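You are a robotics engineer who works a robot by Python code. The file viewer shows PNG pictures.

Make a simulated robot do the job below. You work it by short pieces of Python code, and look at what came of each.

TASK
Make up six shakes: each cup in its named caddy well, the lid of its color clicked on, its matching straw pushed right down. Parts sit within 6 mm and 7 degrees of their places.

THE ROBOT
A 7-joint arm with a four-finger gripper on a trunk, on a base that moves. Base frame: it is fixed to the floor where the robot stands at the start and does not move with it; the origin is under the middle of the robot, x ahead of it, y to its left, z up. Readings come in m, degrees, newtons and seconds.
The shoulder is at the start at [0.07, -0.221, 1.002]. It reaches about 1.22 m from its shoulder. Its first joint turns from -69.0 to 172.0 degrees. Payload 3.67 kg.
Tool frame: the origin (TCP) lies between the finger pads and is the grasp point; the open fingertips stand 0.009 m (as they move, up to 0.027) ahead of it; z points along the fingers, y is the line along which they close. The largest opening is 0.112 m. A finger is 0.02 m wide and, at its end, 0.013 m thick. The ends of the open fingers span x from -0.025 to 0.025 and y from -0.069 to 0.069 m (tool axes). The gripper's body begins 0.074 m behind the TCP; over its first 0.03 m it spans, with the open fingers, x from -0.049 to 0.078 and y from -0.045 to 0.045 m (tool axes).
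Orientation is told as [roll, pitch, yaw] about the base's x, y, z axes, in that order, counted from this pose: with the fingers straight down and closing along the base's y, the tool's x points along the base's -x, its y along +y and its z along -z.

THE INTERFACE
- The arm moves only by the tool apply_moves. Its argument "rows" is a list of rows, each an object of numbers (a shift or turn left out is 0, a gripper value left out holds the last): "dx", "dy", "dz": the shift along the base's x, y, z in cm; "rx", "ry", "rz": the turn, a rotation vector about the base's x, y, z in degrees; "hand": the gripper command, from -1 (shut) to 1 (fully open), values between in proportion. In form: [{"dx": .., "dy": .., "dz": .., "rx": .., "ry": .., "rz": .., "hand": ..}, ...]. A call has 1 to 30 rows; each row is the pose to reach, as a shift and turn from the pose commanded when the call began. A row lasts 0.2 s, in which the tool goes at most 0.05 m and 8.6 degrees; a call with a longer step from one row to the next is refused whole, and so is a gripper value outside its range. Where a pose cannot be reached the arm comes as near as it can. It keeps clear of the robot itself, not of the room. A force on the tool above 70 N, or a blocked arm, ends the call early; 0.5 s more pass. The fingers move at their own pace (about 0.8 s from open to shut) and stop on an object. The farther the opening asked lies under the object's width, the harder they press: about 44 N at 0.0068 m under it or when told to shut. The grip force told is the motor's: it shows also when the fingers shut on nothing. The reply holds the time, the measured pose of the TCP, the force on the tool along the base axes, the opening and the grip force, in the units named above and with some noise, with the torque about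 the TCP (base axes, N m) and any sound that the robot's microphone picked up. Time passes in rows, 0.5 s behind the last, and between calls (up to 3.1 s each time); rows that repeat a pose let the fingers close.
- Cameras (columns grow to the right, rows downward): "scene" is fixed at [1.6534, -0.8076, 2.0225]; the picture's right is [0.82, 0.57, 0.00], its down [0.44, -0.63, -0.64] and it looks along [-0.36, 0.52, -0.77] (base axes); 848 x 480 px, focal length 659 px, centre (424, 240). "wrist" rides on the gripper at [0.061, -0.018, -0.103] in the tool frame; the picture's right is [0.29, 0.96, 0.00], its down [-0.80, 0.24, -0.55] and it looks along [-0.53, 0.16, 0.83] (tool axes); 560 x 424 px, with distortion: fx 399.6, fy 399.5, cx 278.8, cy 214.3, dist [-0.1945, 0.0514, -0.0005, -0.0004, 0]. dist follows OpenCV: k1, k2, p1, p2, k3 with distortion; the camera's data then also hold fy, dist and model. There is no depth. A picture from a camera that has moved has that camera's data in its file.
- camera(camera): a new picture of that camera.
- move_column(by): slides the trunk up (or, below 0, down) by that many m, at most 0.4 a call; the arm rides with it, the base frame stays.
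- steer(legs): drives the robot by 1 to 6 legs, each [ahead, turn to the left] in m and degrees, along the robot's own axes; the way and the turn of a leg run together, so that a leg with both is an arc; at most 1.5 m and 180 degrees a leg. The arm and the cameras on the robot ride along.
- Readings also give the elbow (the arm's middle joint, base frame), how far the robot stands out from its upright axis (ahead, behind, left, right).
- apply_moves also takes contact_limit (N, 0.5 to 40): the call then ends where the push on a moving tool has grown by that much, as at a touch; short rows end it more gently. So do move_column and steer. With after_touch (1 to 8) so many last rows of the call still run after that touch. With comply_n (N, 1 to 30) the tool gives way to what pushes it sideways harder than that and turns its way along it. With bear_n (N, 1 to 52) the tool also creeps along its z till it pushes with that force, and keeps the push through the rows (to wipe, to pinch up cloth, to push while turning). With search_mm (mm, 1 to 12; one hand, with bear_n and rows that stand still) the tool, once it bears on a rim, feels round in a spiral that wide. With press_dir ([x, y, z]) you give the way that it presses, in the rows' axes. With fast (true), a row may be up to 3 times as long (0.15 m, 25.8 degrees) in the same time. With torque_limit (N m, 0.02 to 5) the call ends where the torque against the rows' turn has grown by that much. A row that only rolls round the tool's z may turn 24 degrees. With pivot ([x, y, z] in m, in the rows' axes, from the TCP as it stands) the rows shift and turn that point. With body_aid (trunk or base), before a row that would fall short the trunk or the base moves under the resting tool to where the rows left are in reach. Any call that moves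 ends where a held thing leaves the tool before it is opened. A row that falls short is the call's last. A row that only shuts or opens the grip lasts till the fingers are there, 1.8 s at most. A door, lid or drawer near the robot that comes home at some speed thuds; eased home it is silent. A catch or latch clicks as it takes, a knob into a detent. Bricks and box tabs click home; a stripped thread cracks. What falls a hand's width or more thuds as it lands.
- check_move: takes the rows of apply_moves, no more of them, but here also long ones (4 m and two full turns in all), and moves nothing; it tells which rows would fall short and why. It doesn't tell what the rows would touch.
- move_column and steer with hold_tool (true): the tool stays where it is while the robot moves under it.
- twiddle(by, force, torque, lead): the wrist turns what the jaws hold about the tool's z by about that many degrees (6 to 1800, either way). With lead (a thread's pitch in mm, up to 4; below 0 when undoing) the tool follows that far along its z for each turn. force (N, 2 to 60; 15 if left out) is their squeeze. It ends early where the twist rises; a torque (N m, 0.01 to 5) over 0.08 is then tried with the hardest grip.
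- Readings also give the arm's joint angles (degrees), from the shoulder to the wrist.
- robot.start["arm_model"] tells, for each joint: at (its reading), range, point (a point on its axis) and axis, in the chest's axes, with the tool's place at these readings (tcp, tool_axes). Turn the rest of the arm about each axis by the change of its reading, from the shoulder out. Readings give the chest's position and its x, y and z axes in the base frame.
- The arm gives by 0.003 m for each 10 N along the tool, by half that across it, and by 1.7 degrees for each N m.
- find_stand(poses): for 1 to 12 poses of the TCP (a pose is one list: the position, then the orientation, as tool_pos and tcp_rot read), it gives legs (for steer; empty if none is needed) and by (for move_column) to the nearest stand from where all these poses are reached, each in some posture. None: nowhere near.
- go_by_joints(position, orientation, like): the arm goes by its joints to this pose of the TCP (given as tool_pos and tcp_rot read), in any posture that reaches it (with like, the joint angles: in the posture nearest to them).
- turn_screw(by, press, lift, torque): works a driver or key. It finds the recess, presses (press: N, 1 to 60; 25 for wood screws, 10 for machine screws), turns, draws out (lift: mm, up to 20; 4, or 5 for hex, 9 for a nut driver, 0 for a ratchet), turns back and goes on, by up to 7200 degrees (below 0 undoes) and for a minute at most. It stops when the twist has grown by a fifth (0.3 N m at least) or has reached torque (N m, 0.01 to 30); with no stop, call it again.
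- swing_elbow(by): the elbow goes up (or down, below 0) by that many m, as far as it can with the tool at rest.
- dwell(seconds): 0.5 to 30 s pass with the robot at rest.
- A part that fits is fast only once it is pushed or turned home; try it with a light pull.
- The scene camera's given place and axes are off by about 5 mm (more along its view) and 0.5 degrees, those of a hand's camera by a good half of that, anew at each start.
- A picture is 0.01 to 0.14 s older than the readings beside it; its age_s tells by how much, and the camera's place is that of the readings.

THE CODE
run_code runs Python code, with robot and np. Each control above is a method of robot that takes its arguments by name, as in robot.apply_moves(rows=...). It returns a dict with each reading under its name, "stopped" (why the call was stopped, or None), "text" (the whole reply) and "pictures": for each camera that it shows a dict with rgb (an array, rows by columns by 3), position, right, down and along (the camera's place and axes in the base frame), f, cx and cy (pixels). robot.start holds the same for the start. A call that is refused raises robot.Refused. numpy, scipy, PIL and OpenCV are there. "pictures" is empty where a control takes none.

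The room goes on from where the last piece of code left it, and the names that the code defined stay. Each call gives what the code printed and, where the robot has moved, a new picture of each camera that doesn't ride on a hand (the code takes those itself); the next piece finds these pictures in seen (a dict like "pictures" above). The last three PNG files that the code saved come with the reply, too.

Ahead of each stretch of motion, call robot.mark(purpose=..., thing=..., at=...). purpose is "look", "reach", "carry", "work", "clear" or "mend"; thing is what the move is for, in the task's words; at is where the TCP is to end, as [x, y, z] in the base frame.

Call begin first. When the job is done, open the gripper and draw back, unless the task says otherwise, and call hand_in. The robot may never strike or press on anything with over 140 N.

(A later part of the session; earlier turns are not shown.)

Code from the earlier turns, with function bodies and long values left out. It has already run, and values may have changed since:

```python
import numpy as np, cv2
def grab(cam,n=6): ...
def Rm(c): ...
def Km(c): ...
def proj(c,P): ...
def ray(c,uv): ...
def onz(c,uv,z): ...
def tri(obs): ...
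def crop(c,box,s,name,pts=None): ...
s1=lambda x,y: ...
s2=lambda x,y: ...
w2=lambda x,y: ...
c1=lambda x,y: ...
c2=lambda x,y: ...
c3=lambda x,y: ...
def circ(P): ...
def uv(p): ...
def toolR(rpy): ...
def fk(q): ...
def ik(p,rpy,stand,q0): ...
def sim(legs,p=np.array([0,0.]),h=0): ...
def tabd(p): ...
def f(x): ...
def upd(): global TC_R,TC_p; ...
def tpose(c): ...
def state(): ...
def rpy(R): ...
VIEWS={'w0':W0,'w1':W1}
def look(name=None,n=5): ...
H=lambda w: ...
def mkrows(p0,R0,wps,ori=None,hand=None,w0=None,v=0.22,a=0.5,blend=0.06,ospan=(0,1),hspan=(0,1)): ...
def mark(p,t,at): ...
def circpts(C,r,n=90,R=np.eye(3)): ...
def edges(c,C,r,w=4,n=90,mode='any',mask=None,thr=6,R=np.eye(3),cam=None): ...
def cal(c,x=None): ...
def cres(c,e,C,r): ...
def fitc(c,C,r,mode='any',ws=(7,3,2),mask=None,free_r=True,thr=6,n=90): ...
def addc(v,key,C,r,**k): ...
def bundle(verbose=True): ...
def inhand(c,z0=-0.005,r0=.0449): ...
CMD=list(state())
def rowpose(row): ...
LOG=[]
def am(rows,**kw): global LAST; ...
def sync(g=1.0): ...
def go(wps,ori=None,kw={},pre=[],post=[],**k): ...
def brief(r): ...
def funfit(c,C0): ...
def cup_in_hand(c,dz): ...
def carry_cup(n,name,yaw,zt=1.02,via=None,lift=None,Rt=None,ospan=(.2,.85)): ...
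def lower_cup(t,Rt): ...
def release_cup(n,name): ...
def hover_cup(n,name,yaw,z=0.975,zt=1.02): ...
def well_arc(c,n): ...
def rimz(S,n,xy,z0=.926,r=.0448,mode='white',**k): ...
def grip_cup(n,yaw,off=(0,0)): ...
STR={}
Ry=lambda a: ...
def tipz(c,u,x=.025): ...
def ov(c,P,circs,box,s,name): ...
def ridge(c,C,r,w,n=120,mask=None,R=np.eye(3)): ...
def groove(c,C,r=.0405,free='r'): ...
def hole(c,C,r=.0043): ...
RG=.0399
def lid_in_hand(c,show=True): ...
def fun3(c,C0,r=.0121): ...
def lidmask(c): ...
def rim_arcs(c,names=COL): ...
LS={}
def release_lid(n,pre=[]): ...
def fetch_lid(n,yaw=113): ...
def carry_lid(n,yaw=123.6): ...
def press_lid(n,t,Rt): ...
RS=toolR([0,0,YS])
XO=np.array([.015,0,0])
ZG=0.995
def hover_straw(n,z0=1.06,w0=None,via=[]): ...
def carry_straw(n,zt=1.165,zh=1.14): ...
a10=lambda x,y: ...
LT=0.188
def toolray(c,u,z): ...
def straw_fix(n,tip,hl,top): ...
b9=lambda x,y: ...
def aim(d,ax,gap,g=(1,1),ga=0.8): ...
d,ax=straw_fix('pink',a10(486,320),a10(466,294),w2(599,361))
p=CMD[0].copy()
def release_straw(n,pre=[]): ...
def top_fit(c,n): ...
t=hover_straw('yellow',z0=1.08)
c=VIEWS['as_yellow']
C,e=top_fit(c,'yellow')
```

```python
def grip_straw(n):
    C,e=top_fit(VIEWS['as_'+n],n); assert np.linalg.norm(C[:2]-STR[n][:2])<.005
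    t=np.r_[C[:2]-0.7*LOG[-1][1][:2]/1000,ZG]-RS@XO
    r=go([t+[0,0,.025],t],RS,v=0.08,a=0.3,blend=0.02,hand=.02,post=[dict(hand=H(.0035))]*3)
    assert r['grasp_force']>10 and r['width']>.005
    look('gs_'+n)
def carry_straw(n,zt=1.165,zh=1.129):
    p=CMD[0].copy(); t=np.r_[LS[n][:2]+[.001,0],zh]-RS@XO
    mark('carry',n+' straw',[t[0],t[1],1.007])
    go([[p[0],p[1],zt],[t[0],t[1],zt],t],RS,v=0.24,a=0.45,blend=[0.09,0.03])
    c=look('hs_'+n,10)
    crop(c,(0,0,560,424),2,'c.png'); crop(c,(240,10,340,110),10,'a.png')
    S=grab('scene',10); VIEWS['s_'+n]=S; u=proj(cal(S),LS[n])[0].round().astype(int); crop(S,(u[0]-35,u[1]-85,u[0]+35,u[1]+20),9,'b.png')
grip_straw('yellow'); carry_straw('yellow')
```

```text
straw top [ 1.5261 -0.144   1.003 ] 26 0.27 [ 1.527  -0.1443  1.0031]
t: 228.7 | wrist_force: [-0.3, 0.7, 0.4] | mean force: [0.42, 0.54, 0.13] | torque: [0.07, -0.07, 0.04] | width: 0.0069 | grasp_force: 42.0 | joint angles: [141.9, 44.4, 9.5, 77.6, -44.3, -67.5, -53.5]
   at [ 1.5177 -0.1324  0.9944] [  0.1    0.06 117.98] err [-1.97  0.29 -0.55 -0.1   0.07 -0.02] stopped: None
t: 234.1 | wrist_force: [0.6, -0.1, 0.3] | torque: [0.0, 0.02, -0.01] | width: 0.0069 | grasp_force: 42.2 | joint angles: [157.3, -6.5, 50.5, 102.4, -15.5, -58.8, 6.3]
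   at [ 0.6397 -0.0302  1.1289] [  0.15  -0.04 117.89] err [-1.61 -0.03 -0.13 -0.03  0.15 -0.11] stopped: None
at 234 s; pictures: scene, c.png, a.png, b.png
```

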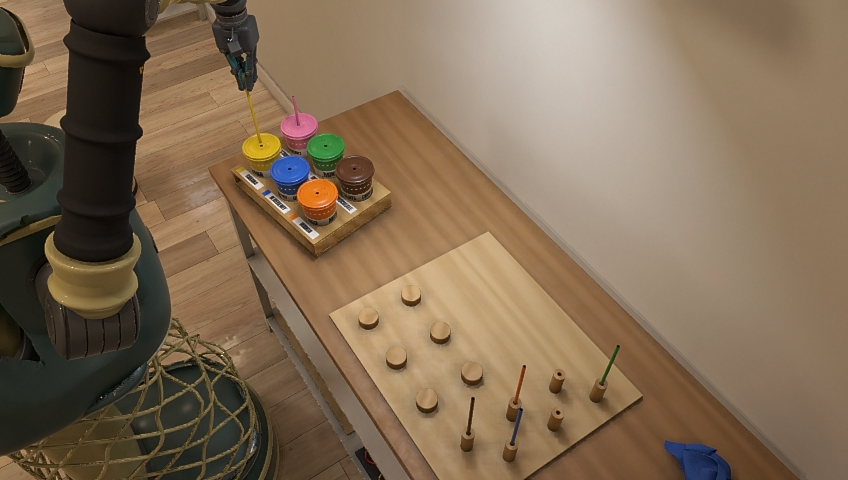

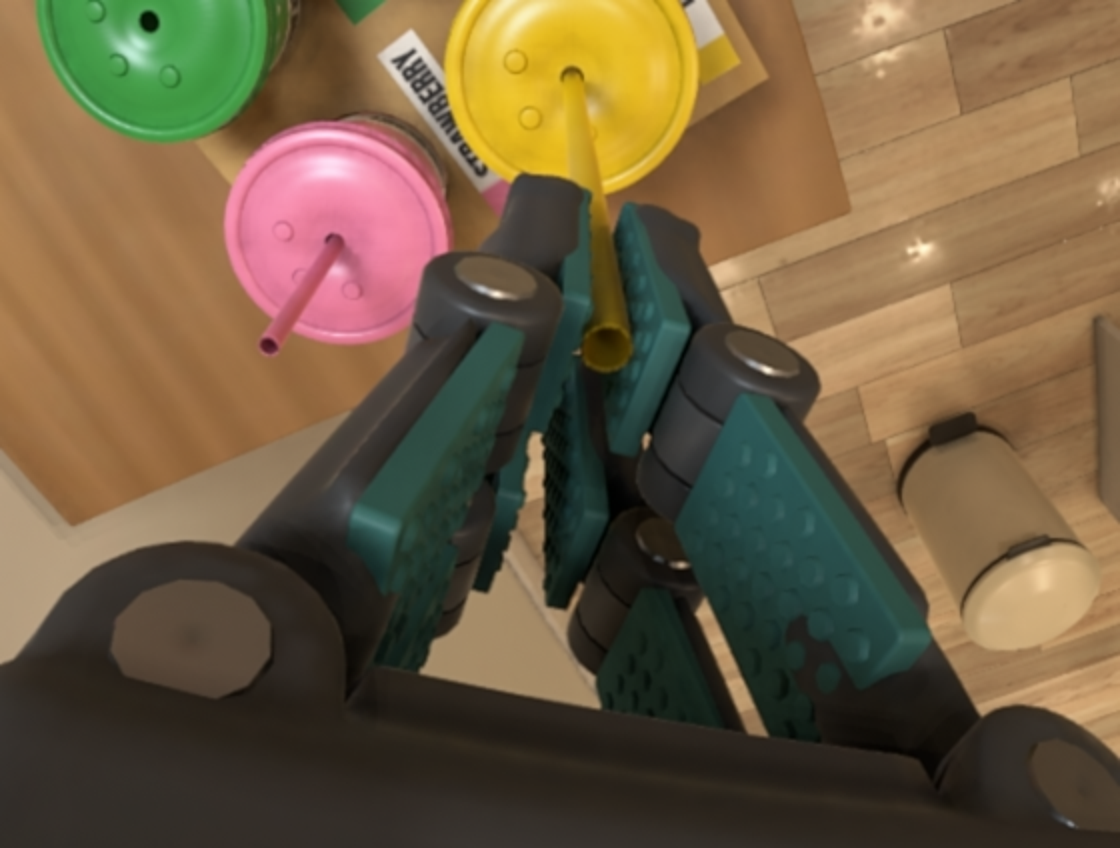

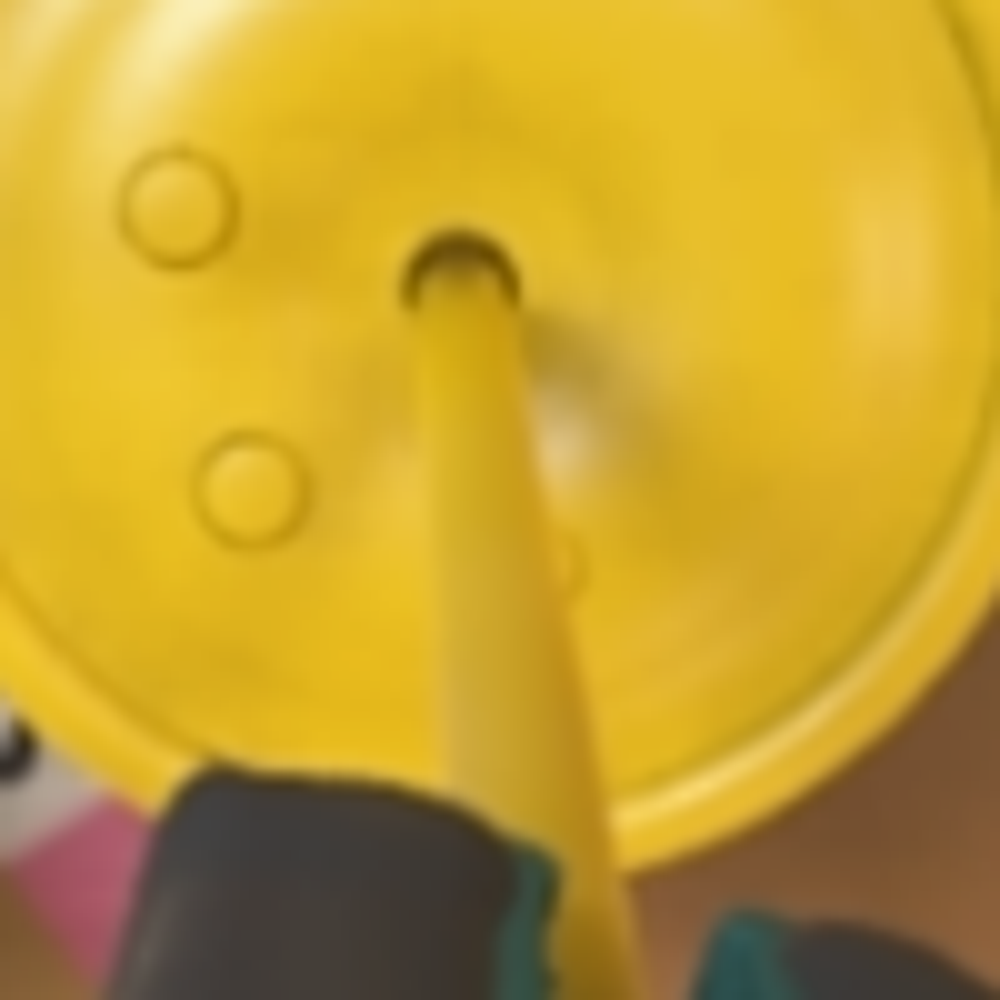

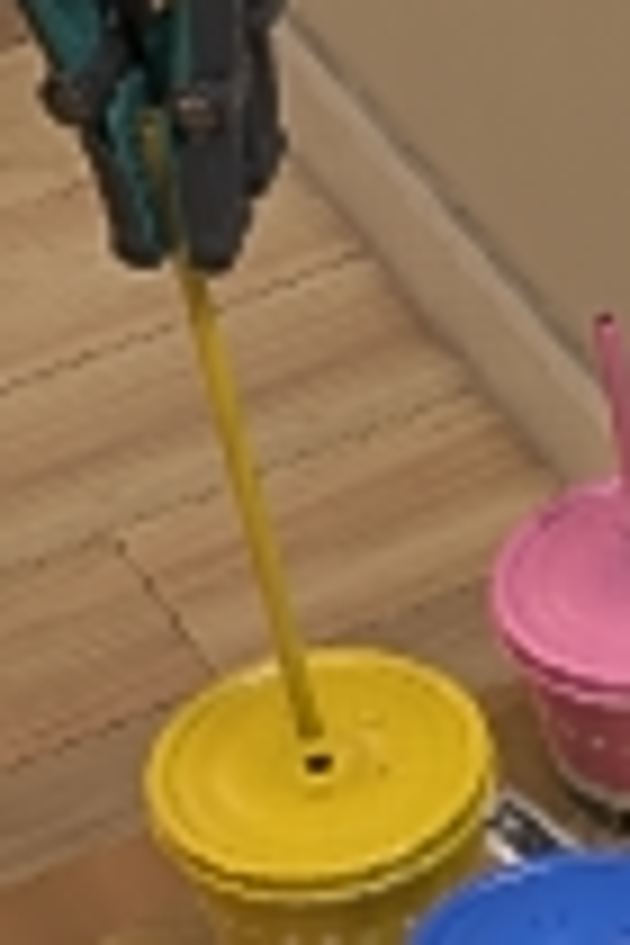

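```python
DEP={}
def insert(n,tip,hl,top):
    d,ax=straw_fix(n,a10(*tip),a10(*hl),w2(*top)); assert np.linalg.norm(d[:2])<.006
    t,R1=aim(d,ax,.003,ga=0.7)
    L1=np.linalg.norm(t-CMD[0]); 
    mark('work',n+' straw',[t[0],t[1],1.007])
    r=go([t,[t[0],t[1],0.992]],R1,v=0.05,a=0.12,blend=.002,ospan=(0,L1/(L1+t[2]-.992)),kw=dict(contact_limit=10))
    c=look('is_'+n); p,R=tpose(c); Cg=groove(c,LS[n],RG,free='z')[0]; DEP[n]=p[2]-Cg[2]; print('TCP over lid',round(DEP[n],4),'(pink 0.0767)')
    crop(c,(0,0,560,424),1.5,'d.png')
    return r['stopped'] is not None and p[2]<1.011
ok=insert('yellow',(464,308),(461,287),(607,347)); print(ok)
if ok:
    release_straw('yellow'); hover_straw('green',z0=1.08); grip_straw('green'); carry_straw('green')
```

```text
tip tool [ 0.0156 -0.0013  0.188 ] top tool [ 0.0144  0.001  -0.008 ] hole [ 0.6474 -0.0431  0.9295] LS [ 0.6473 -0.0434  0.93  ] tip [ 0.6476 -0.0434  0.9409] need mm [ -0.25   0.3  -11.35] lean deg [ 0.62 -0.01]
t: 240.2 | wrist_force: [-0.5, -0.3, 2.5] | torque: [-0.04, -0.01, -0.01] | width: 0.0069 | grasp_force: 42.2 | joint angles: [151.9, -11.6, 46.7, 107.9, -17.3, -45.5, 7.3] | stopped in row 15: the force on the tool changed by as much as was asked; the commanded pose now lies on the row's line, as far along as the tool got
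   at [ 0.6405 -0.0296  1.0061] [  0.4   -0.37 118.01] err [-1.95  0.21  0.    0.13  0.09  0.01] stopped: stopped in row 15: the force on the tool changed by as much as was asked; the commanded pose now lies on the row's line, as far along as the tool got
TCP over lid 0.0764 (pink 0.0767)
True
t: 240.8 | wrist_force: [0.3, 0.6, -0.2] | mean force: [-0.44, -0.29, 0.89] | torque: [-0.02, -0.03, -0.01] | width: 0.0303 | grasp_force: 0.1 | joint angles: [151.9, -11.6, 46.7, 107.9, -17.3, -45.6, 7.3]
   at [ 0.6406 -0.0296  1.0059] [  0.41  -0.34 118.  ] err [-1.85  0.25 -0.23  0.1   0.09  0.  ] stopped: None
t: 246.4 | wrist_force: [0.6, 0.5, -0.1] | torque: [-0.03, 0.01, -0.03] | width: 0.0303 | grasp_force: 0.0 | joint angles: [132.8, 41.8, 14.6, 57.1, -39.5, -77.2, -63.6]
   at [ 1.5956 -0.1007  1.0425] [  0.25  -0.14 118.09] err [-1.08  1.7  -2.51  0.    0.28  0.09] stopped: None
straw top [ 1.6026 -0.116   1.003 ] 26 0.31 [ 1.6042 -0.1156  1.0031]
t: 249.1 | wrist_force: [-0.5, 0.1, 0.5] | mean force: [0.15, -0.26, 0.15] | torque: [0.01, -0.01, 0.0] | width: 0.007 | grasp_force: 42.4 | joint angles: [130.9, 42.7, 13.9, 59.6, -39.6, -72.6, -63.0]
   at [ 1.5966 -0.1042  0.9943] [  0.03  -0.36 118.04] err [ 0.25 -0.27 -0.74  0.3   0.2   0.04] stopped: None
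t: 254.4 | wrist_force: [0.7, 0.4, 0.2] | torque: [0.01, 0.03, -0.02] | width: 0.007 | grasp_force: 42.5 | joint angles: [150.9, -3.3, 39.8, 93.6, -17.8, -62.3, -6.0]
   at [0.7711 0.0632 1.1302] [  0.03  -0.29 118.01] err [0.21 1.06 1.19 0.24 0.17 0.01] stopped: None
at 254 s; pictures: scene, c.png, a.png, b.png
```

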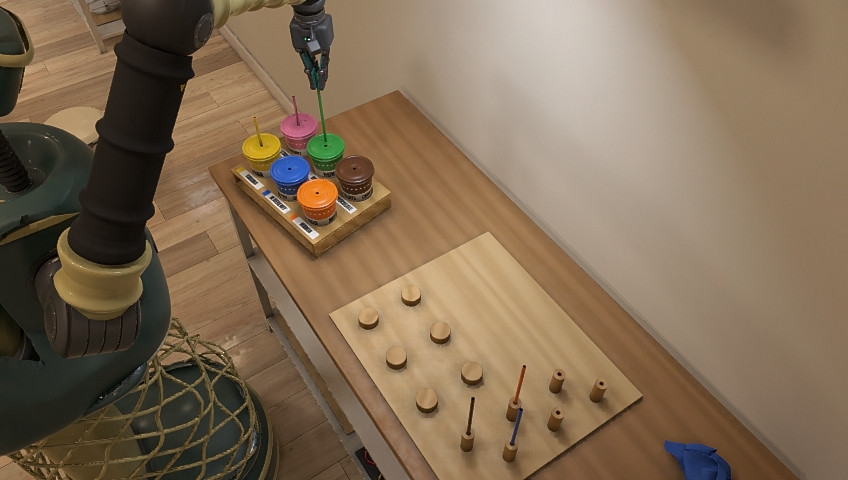

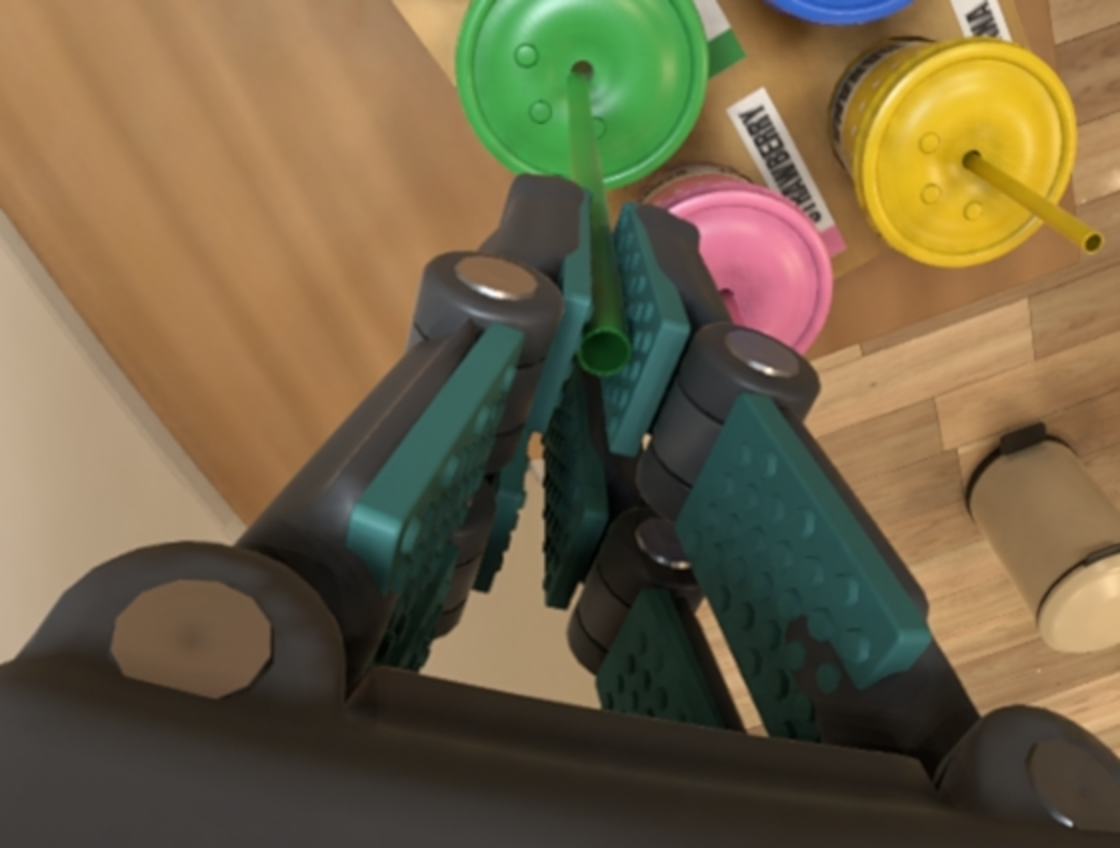

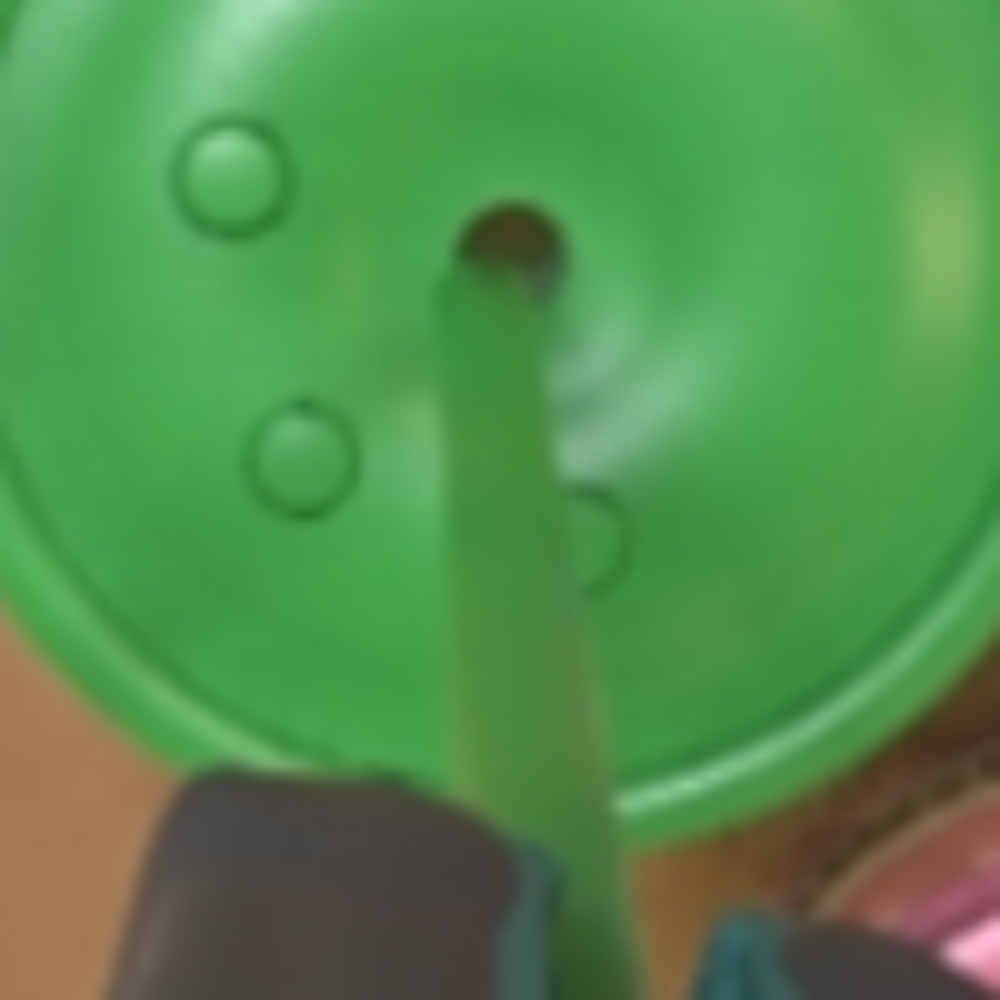

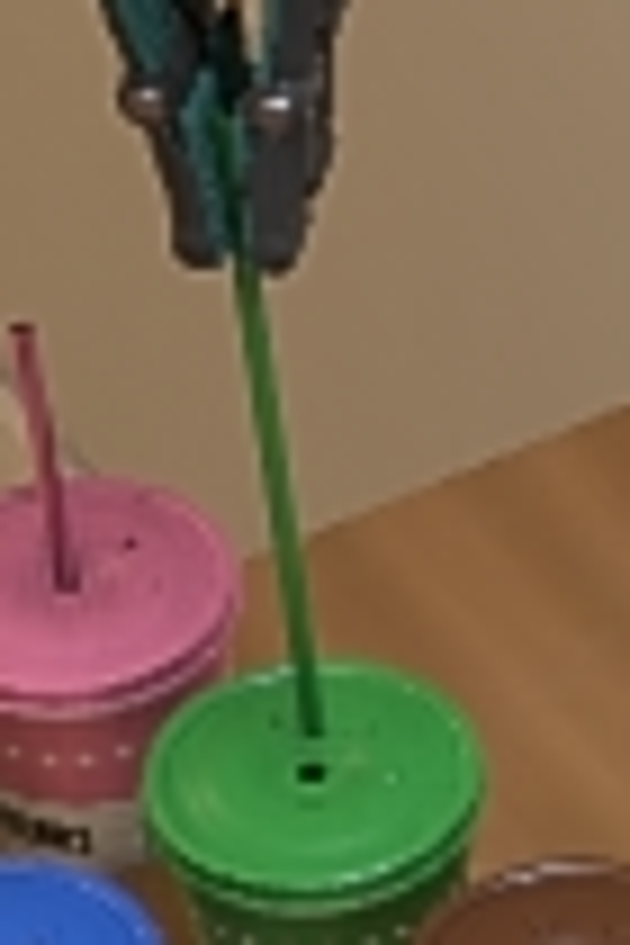

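```python
ok=insert('green',(486,309),(511,256),(604,351)); print(ok)
if ok:
    release_straw('green'); hover_straw('blue',z0=1.08); grip_straw('blue'); carry_straw('blue')
```

```text
tip tool [0.0159 0.0002 0.188 ] top tool [ 0.0137  0.0008 -0.008 ] hole [0.7777 0.0473 0.9295] LS [0.777  0.0489 0.9298] tip [0.7779 0.0499 0.9421] need mm [ -0.24  -2.62 -12.61] lean deg [ 0.32 -0.24]
t: 255.9 | wrist_force: [0.0, 0.3, 0.1] | torque: [-0.03, -0.02, -0.02] | width: 0.007 | grasp_force: 42.5 | joint angles: [150.7, -3.5, 39.5, 94.9, -17.9, -60.8, -5.8] | stopped in row 4: the force on the tool changed by as much as was asked; the commanded pose now lies on the row's line, as far along as the tool got
   at [0.77   0.0605 1.1186] [  0.03  -0.3  118.03] err [-1.38  1.55  0.    0.08 -0.06  0.03] stopped: stopped in row 4: the force on the tool changed by as much as was asked; the commanded pose now lies on the row's line, as far along as the tool got
TCP over lid 0.1881 (pink 0.0767)
False
at 256 s; pictures: scene, d.png
```

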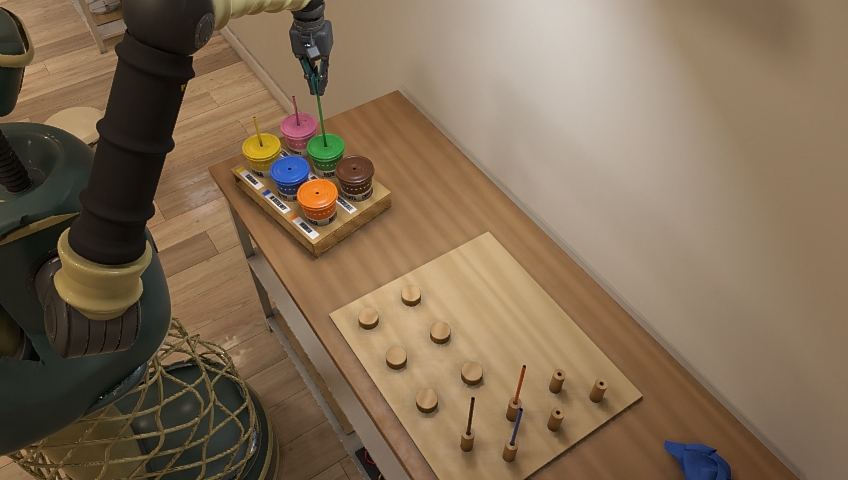

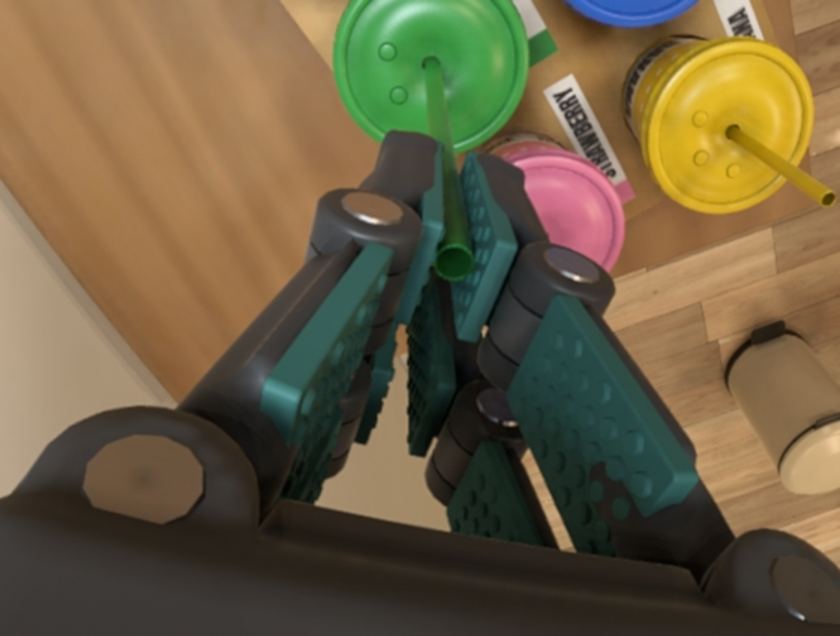

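```python
c=look('hs_green',12); crop(c,(240,10,340,110),10,'a.png')
S=grab('scene',10); u=proj(cal(S),LS['green'])[0].round().astype(int); crop(S,(u[0]-25,u[1]-35,u[0]+25,u[1]+15),14,'b.png')
p,R=tpose(c); Cg=groove(c,LS['green'],RG,free='z')[0]; print(Cg,(proj(cal(c),Cg-[0,0,.0006])[0]+.5-[240,10])*10)
```

```text
[0.7764 0.0487 0.9305] [475.3599 327.3866]
at 256 s; pictures: a.png, b.png
```

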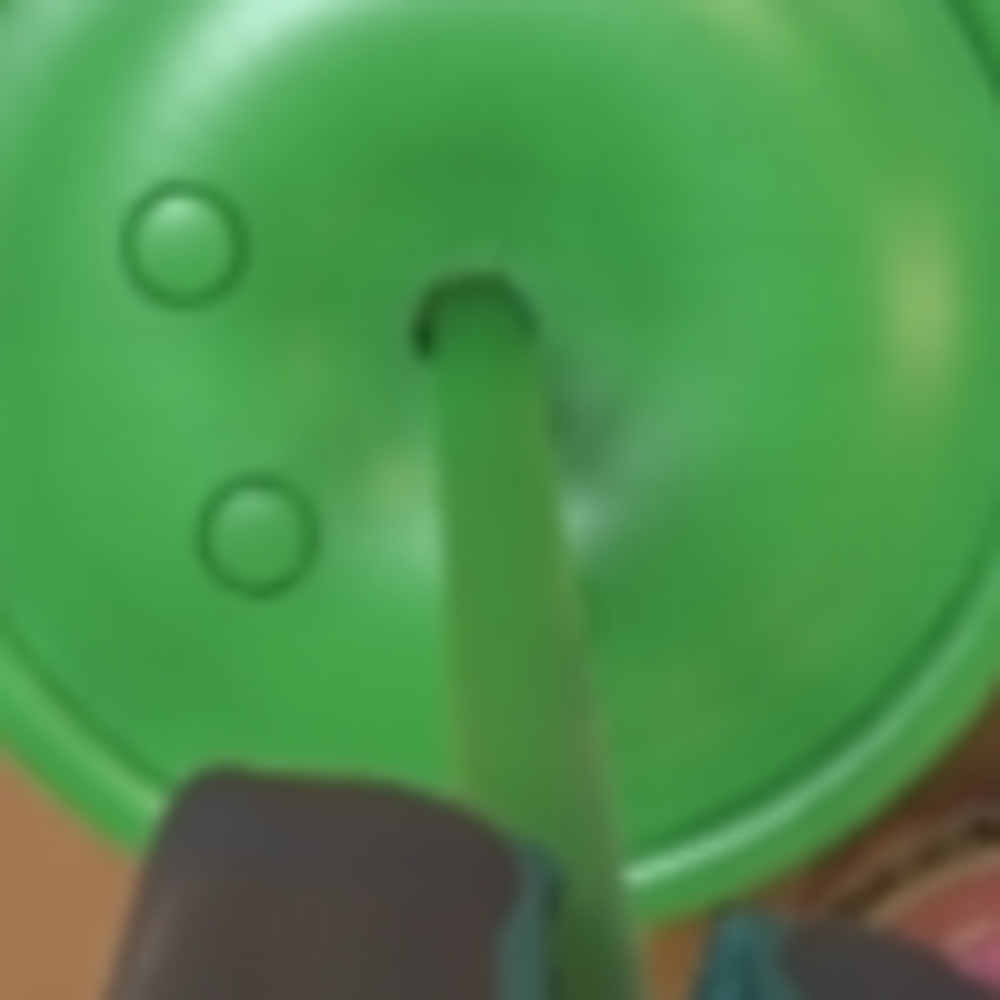

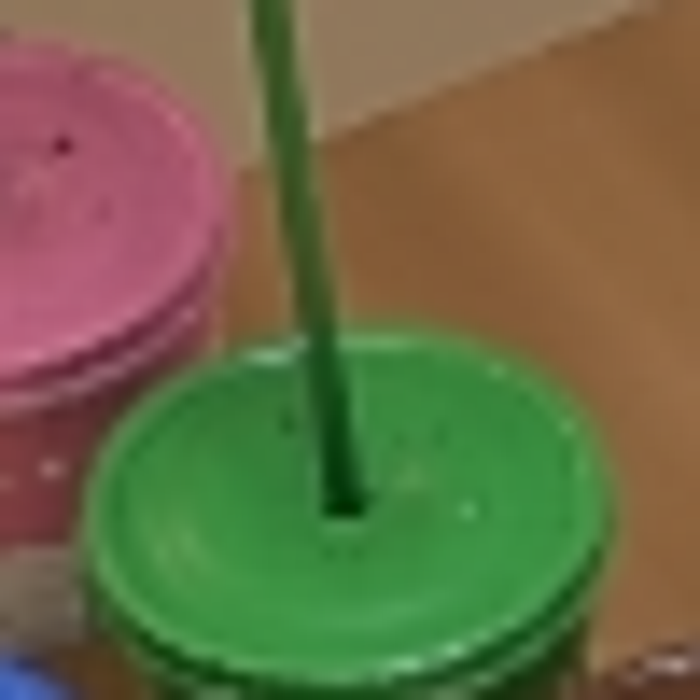

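```python
d,ax=straw_fix('green',a10(483,335),a10(475,328),w2(605,350))
t=CMD[0]+[d[0],d[1],0]
r=go([t-[0,0,.0005],[t[0],t[1],0.992]],None,v=0.05,a=0.08,blend=.0005,kw=dict(contact_limit=10))
c=look('is_green'); p,R=tpose(c); Cg=groove(c,LS['green'],RG,free='z')[0]; DEP['green']=p[2]-Cg[2]; print(DEP); crop(c,(0,0,560,424),1.5,'d.png')
```

```text
tip tool [0.0142 0.0005 0.188 ] top tool [ 0.0139  0.0009 -0.008 ] hole [0.7763 0.0488 0.9295] LS [0.777  0.0489 0.9298] tip [0.7757 0.0486 0.9305] need mm [ 0.6   0.17 -1.03] lean deg [-0.02  0.24]
t: 261.7 | wrist_force: [-0.3, 0.4, 2.2] | torque: [-0.03, -0.01, 0.0] | width: 0.0063 | grasp_force: 42.5 | joint angles: [145.3, -6.9, 36.2, 99.5, -19.6, -49.6, -4.5] | stopped in row 15: the force on the tool changed by as much as was asked; the commanded pose now lies on the row's line, as far along as the tool got
   at [0.7714 0.0601 1.0057] [  0.03  -0.27 118.02] err [-0.66  0.95  0.    0.06 -0.06  0.02] stopped: stopped in row 15: the force on the tool changed by as much as was asked; the commanded pose now lies on the row's line, as far along as the tool got
{'yellow': np.float64(0.07644526635189186), 'green': np.float64(0.07517162173603686)}
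at 262 s; pictures: scene, d.png
```

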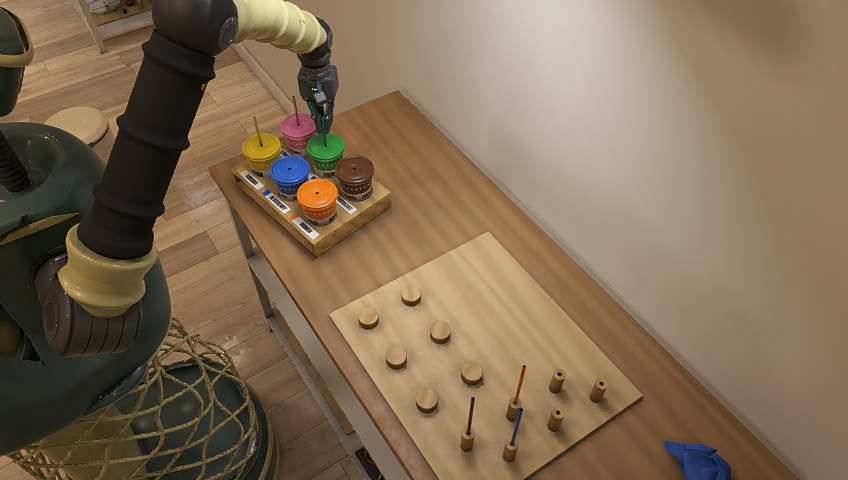

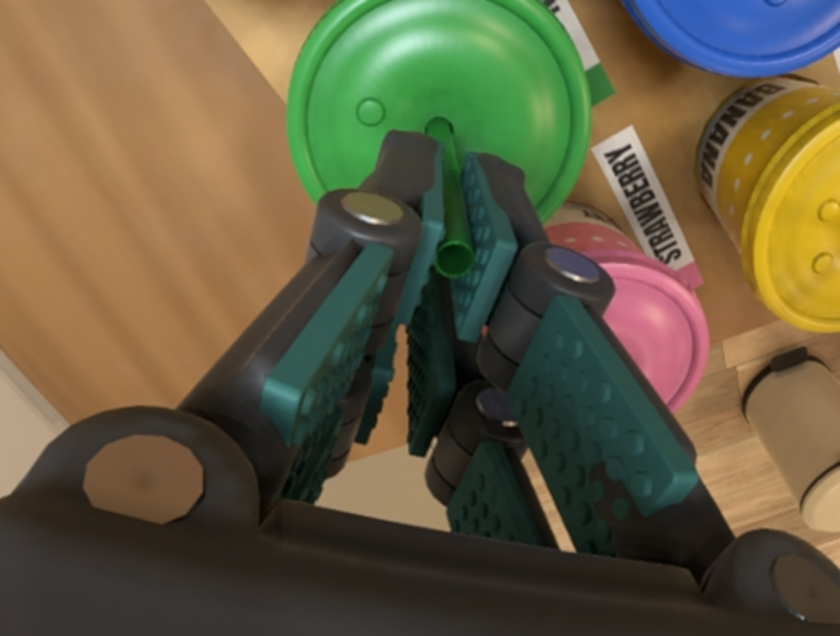

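```python
release_straw('green'); hover_straw('blue',z0=1.08); grip_straw('blue'); LS['blue'][:2]=[.7588,-.0638]; carry_straw('blue',zh=1.126)
```

```text
t: 262.2 | wrist_force: [-0.4, 0.0, -0.5] | mean force: [-0.45, 0.16, 0.53] | torque: [0.01, -0.01, -0.02] | width: 0.03 | grasp_force: 0.0 | joint angles: [145.3, -6.9, 36.2, 99.5, -19.6, -49.6, -4.6]
   at [0.7716 0.0602 1.0054] [  0.04  -0.25 118.02] err [-0.46  1.   -0.32  0.03 -0.06  0.02] stopped: None
t: 267.1 | wrist_force: [0.5, -0.7, 0.6] | torque: [0.0, -0.04, 0.02] | width: 0.03 | grasp_force: 0.1 | joint angles: [168.2, 47.3, -13.4, 93.7, -45.3, -65.8, -58.5]
   at [ 1.5125 -0.3085  1.0425] [ -0.08  -0.26 118.16] err [-1.58 -0.12 -2.48  0.27  0.05  0.16] stopped: None
straw top [ 1.5202 -0.3209  1.003 ] 23 0.34 [ 1.5217 -0.3216  1.0028]
t: 269.4 | wrist_force: [0.2, 0.0, 0.3] | mean force: [-0.04, -0.36, 0.16] | torque: [-0.02, -0.03, -0.01] | width: 0.0067 | grasp_force: 42.7 | joint angles: [165.3, 49.0, -13.5, 95.0, -47.1, -62.0, -57.3]
   at [ 1.5127 -0.307   0.9906] [  0.22  -0.27 118.04] err [-1.54  0.55 -4.37  0.14  0.32  0.04] stopped: None
t: 277.5 | wrist_force: [0.5, -0.5, 0.5] | torque: [0.0, -0.02, -0.01] | width: 0.0067 | grasp_force: 42.5 | joint angles: [141.3, 14.6, 63.3, 109.9, -43.7, -69.2, 22.6]
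   at [ 0.7503 -0.0507  1.1262] [  0.06  -0.05 117.97] err [-2.41 -0.17  0.25  0.02  0.07 -0.03] stopped: None
at 277 s; pictures: scene, c.png, a.png, b.png
```

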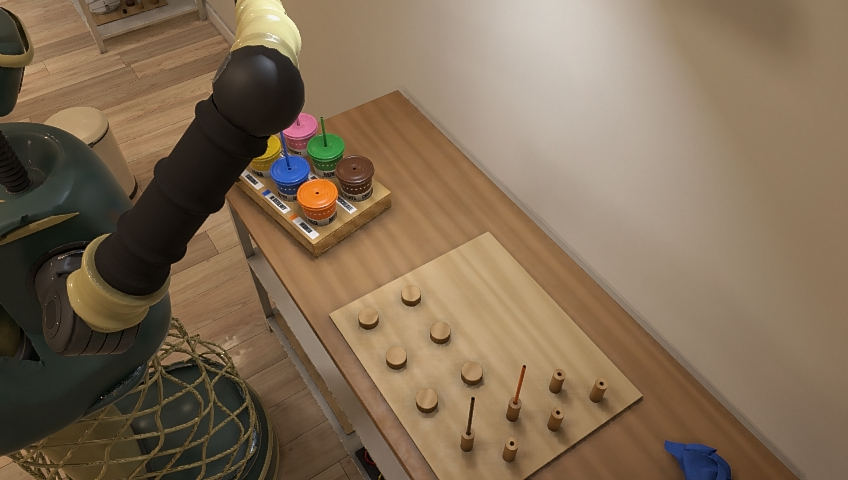

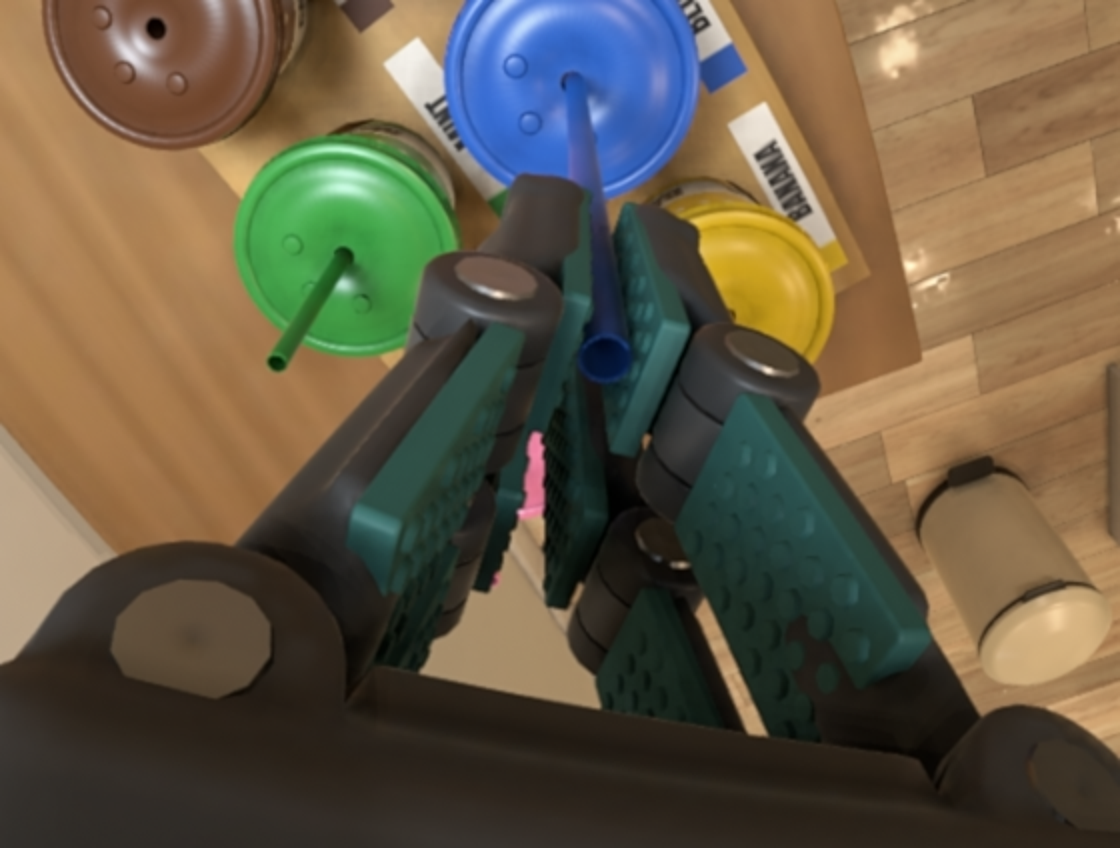

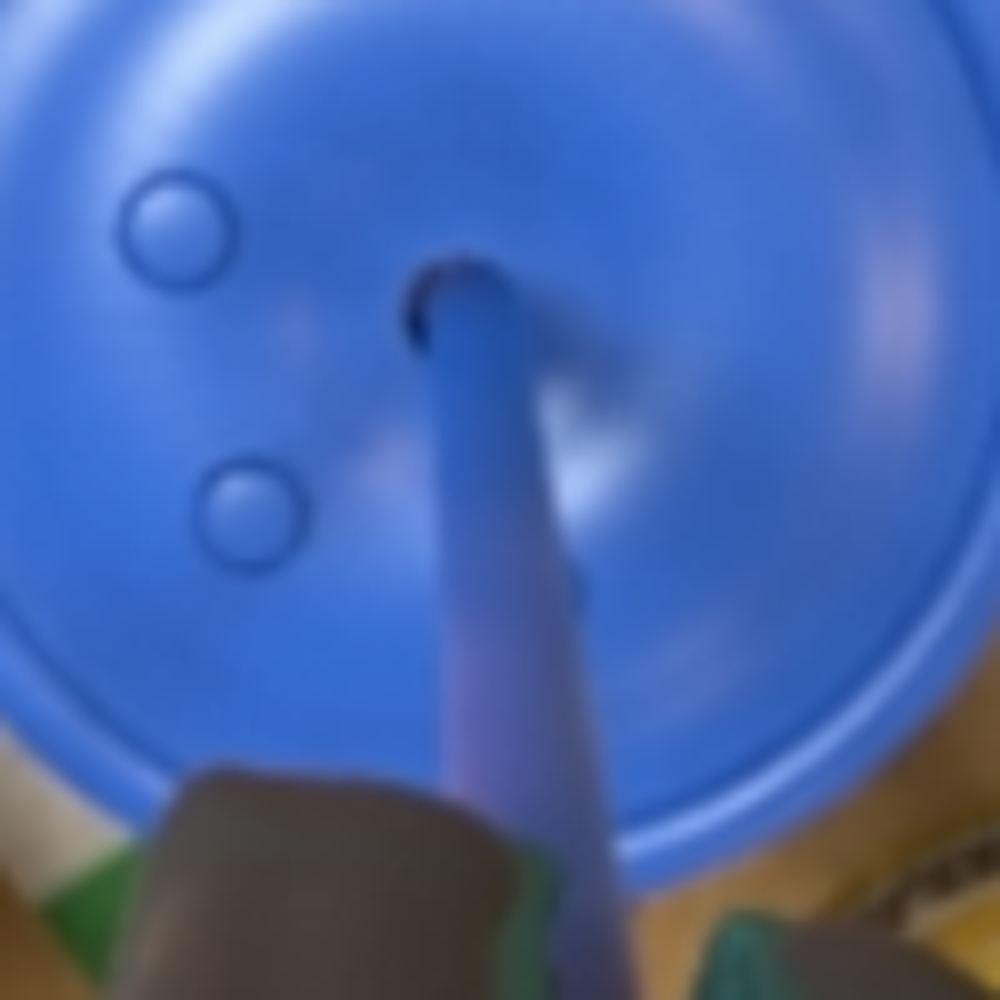

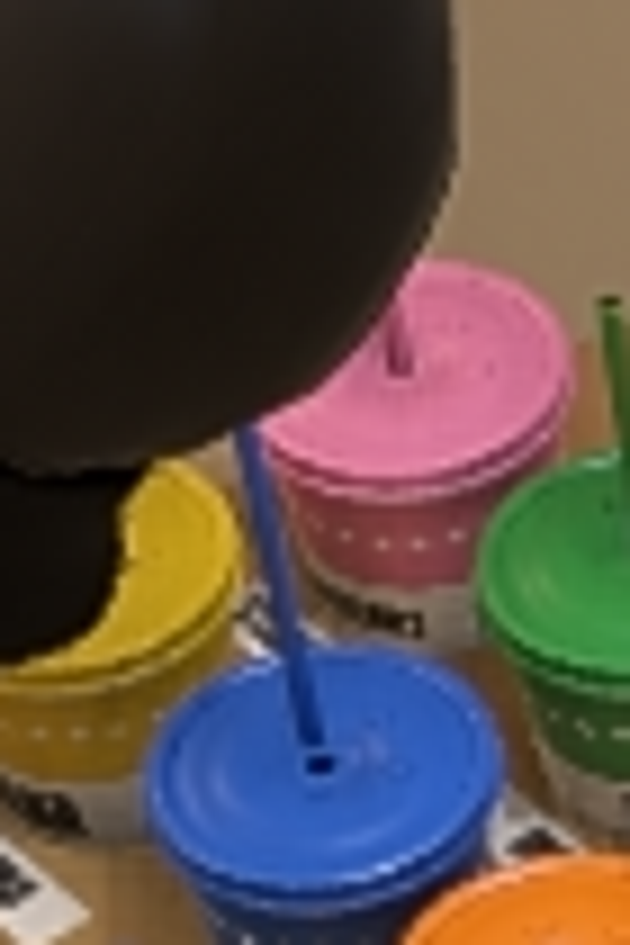

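```python
ok=insert('blue',(478,323),(461,312),(605,358)); print(ok)
if ok:
    release_straw('blue'); hover_straw('brown',z0=1.08); grip_straw('brown'); carry_straw('brown',zt=1.15,zh=1.126)
```

```text
tip tool [ 0.0148 -0.0001  0.188 ] top tool [ 0.0127  0.0013 -0.008 ] hole [ 0.7574 -0.0625  0.9295] LS [ 0.7588 -0.0638  0.9307] tip [ 0.7571 -0.0637  0.9382] need mm [ 0.26  1.25 -8.73] lean deg [ 0.58 -0.34]
t: 278.9 | wrist_force: [0.5, -0.6, 0.6] | torque: [-0.01, -0.05, -0.01] | width: 0.0067 | grasp_force: 42.6 | joint angles: [141.3, 14.6, 62.6, 110.4, -44.2, -67.8, 22.6] | stopped in row 3: the force on the tool changed by as much as was asked; the commanded pose now lies on the row's line, as far along as the tool got
   at [ 0.7532 -0.0499  1.1188] [  0.1   -0.52 118.1 ] err [-1.16  0.16  0.    0.18 -0.07  0.1 ] stopped: stopped in row 3: the force on the tool changed by as much as was asked; the commanded pose now lies on the row's line, as far along as the tool got
TCP over lid 0.1871 (pink 0.0767)
False
at 279 s; pictures: scene, d.png
```

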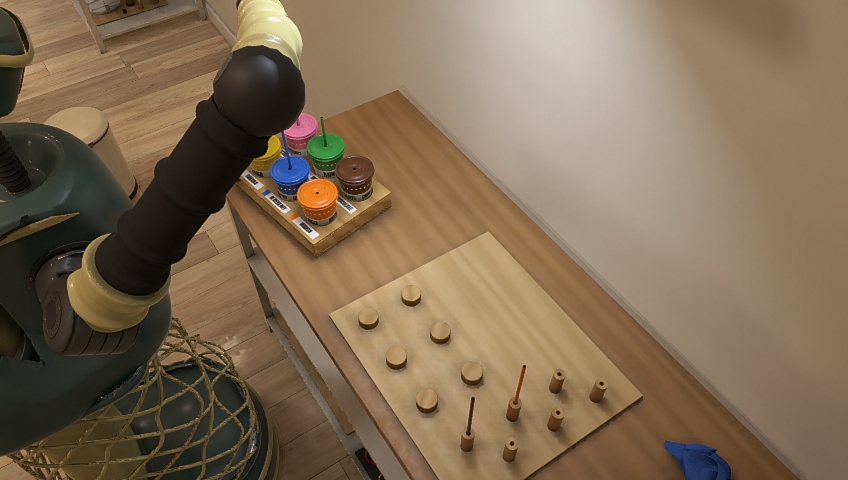

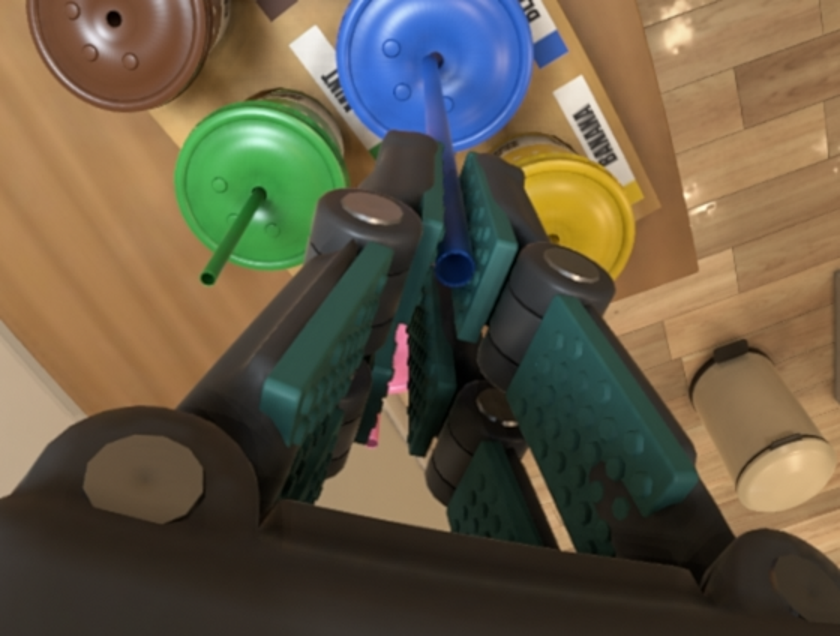

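```python
c=look('hs_blue',12); crop(c,(240,10,340,110),10,'a.png')
p,R=tpose(c); Cg=groove(c,LS['blue'],RG,free='z')[0]; print(Cg,(proj(cal(c),Cg-[0,0,.0006])[0]+.5-[240,10])*10)
```

```text
[ 0.759  -0.0637  0.9317] [501.0561 304.5484]
at 279 s; pictures: a.png
```

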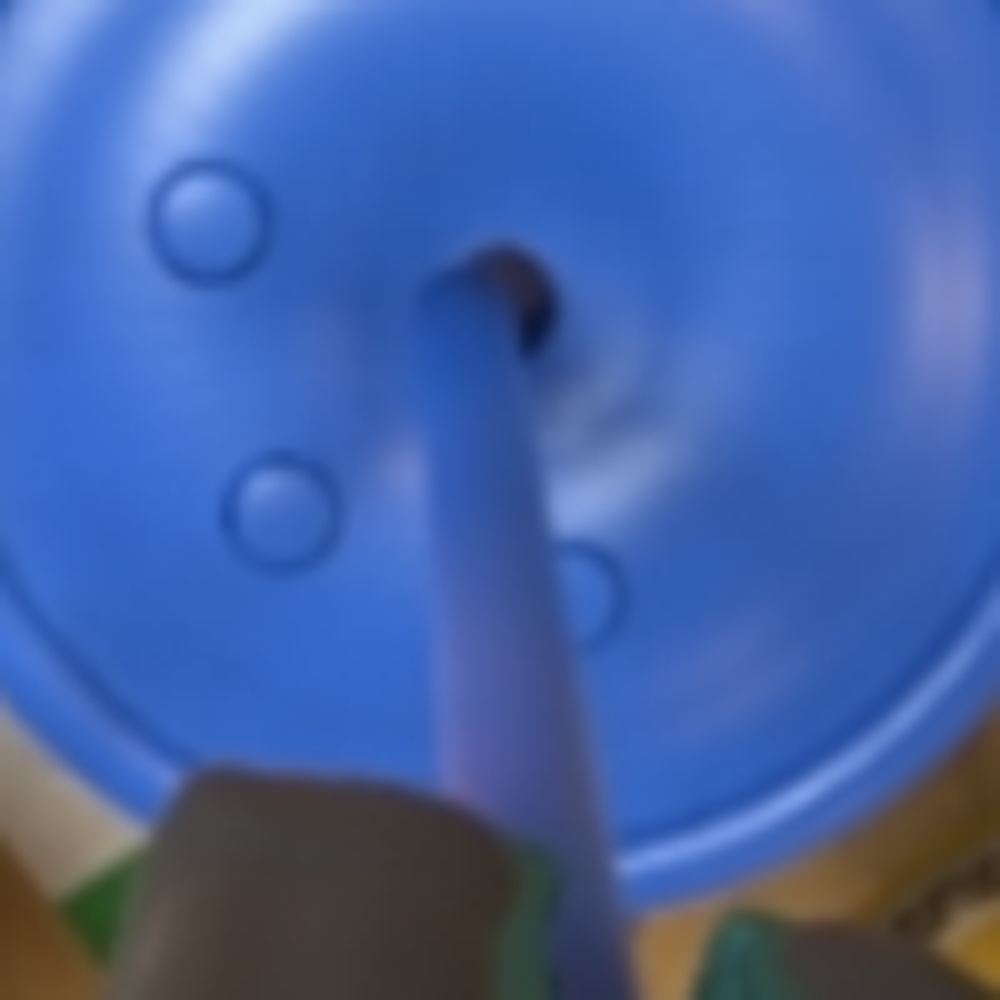

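```python
def fix2(n,tip,hl):
    c=VIEWS['hs_'+n]; p,R=tpose(c); Cg=groove(c,LS[n],RG,free='z')[0]; Hh=onz(cal(c),a10(*hl),Cg[2]-.0006)[0]; Tw=p+R@toolray(c,a10(*tip),LT-.001)
    print('need mm',((Hh-Tw)*1000).round(2)); return Hh-Tw
def push(n,d,up=0.0):
    p=CMD[0].copy(); dd=d[:2]*100; L=(0.992-p[2])*100
    rows=[dict(dx=dd[0]*f,dy=dd[1]*f,dz=z) for f,z in ((.6,up*100),(1,up*100+min(0,(d[2]+.004)*100)),(1,up*100+min(0,(d[2]+.004)*100)-.15))]
    z0=rows[-1]['dz']; rows+=[dict(dx=dd[0],dy=dd[1],dz=float(z)) for z in np.linspace(z0,L,15)[1:]]
    r=am([{k:float(v) for k,v in x.items()} for x in rows],contact_limit=10)
    c=look('is_'+n); p,R=tpose(c); Cg=groove(c,LS[n],RG,free='z')[0]; DEP[n]=p[2]-Cg[2]; print('TCP over lid',round(DEP[n],4))
    return r['stopped'] is not None and p[2]<1.011
d=fix2('blue',(468,322),(501,304))
ok=push('blue',d*[.9,.9,1],up=.002); print(ok)
if ok:
    release_straw('blue'); hover_straw('brown',z0=1.08); grip_straw('brown'); carry_straw('brown',zt=1.15,zh=1.126)
else:
    c=look('hs_blue',12); crop(c,(240,10,340,110),10,'a.png')
```

```text
need mm [-0.8  -2.45 -0.57]
t: 280.5 | wrist_force: [0.2, 0.6, 1.5] | torque: [0.01, -0.01, 0.0] | width: 0.0067 | grasp_force: 42.3 | joint angles: [141.6, 14.7, 62.4, 110.8, -44.0, -67.5, 22.6] | stopped in row 5: the force on the tool changed by as much as was asked; the commanded pose now lies on the row's line, as far along as the tool got
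   at [ 0.7544 -0.0523  1.1172] [  0.03  -0.58 118.09] err [ 0.74  0.03  0.    0.27 -0.1   0.09] stopped: stopped in row 5: the force on the tool changed by as much as was asked; the commanded pose now lies on the row's line, as far along as the tool got
TCP over lid 0.1871
False
at 280 s; pictures: scene, a.png
```

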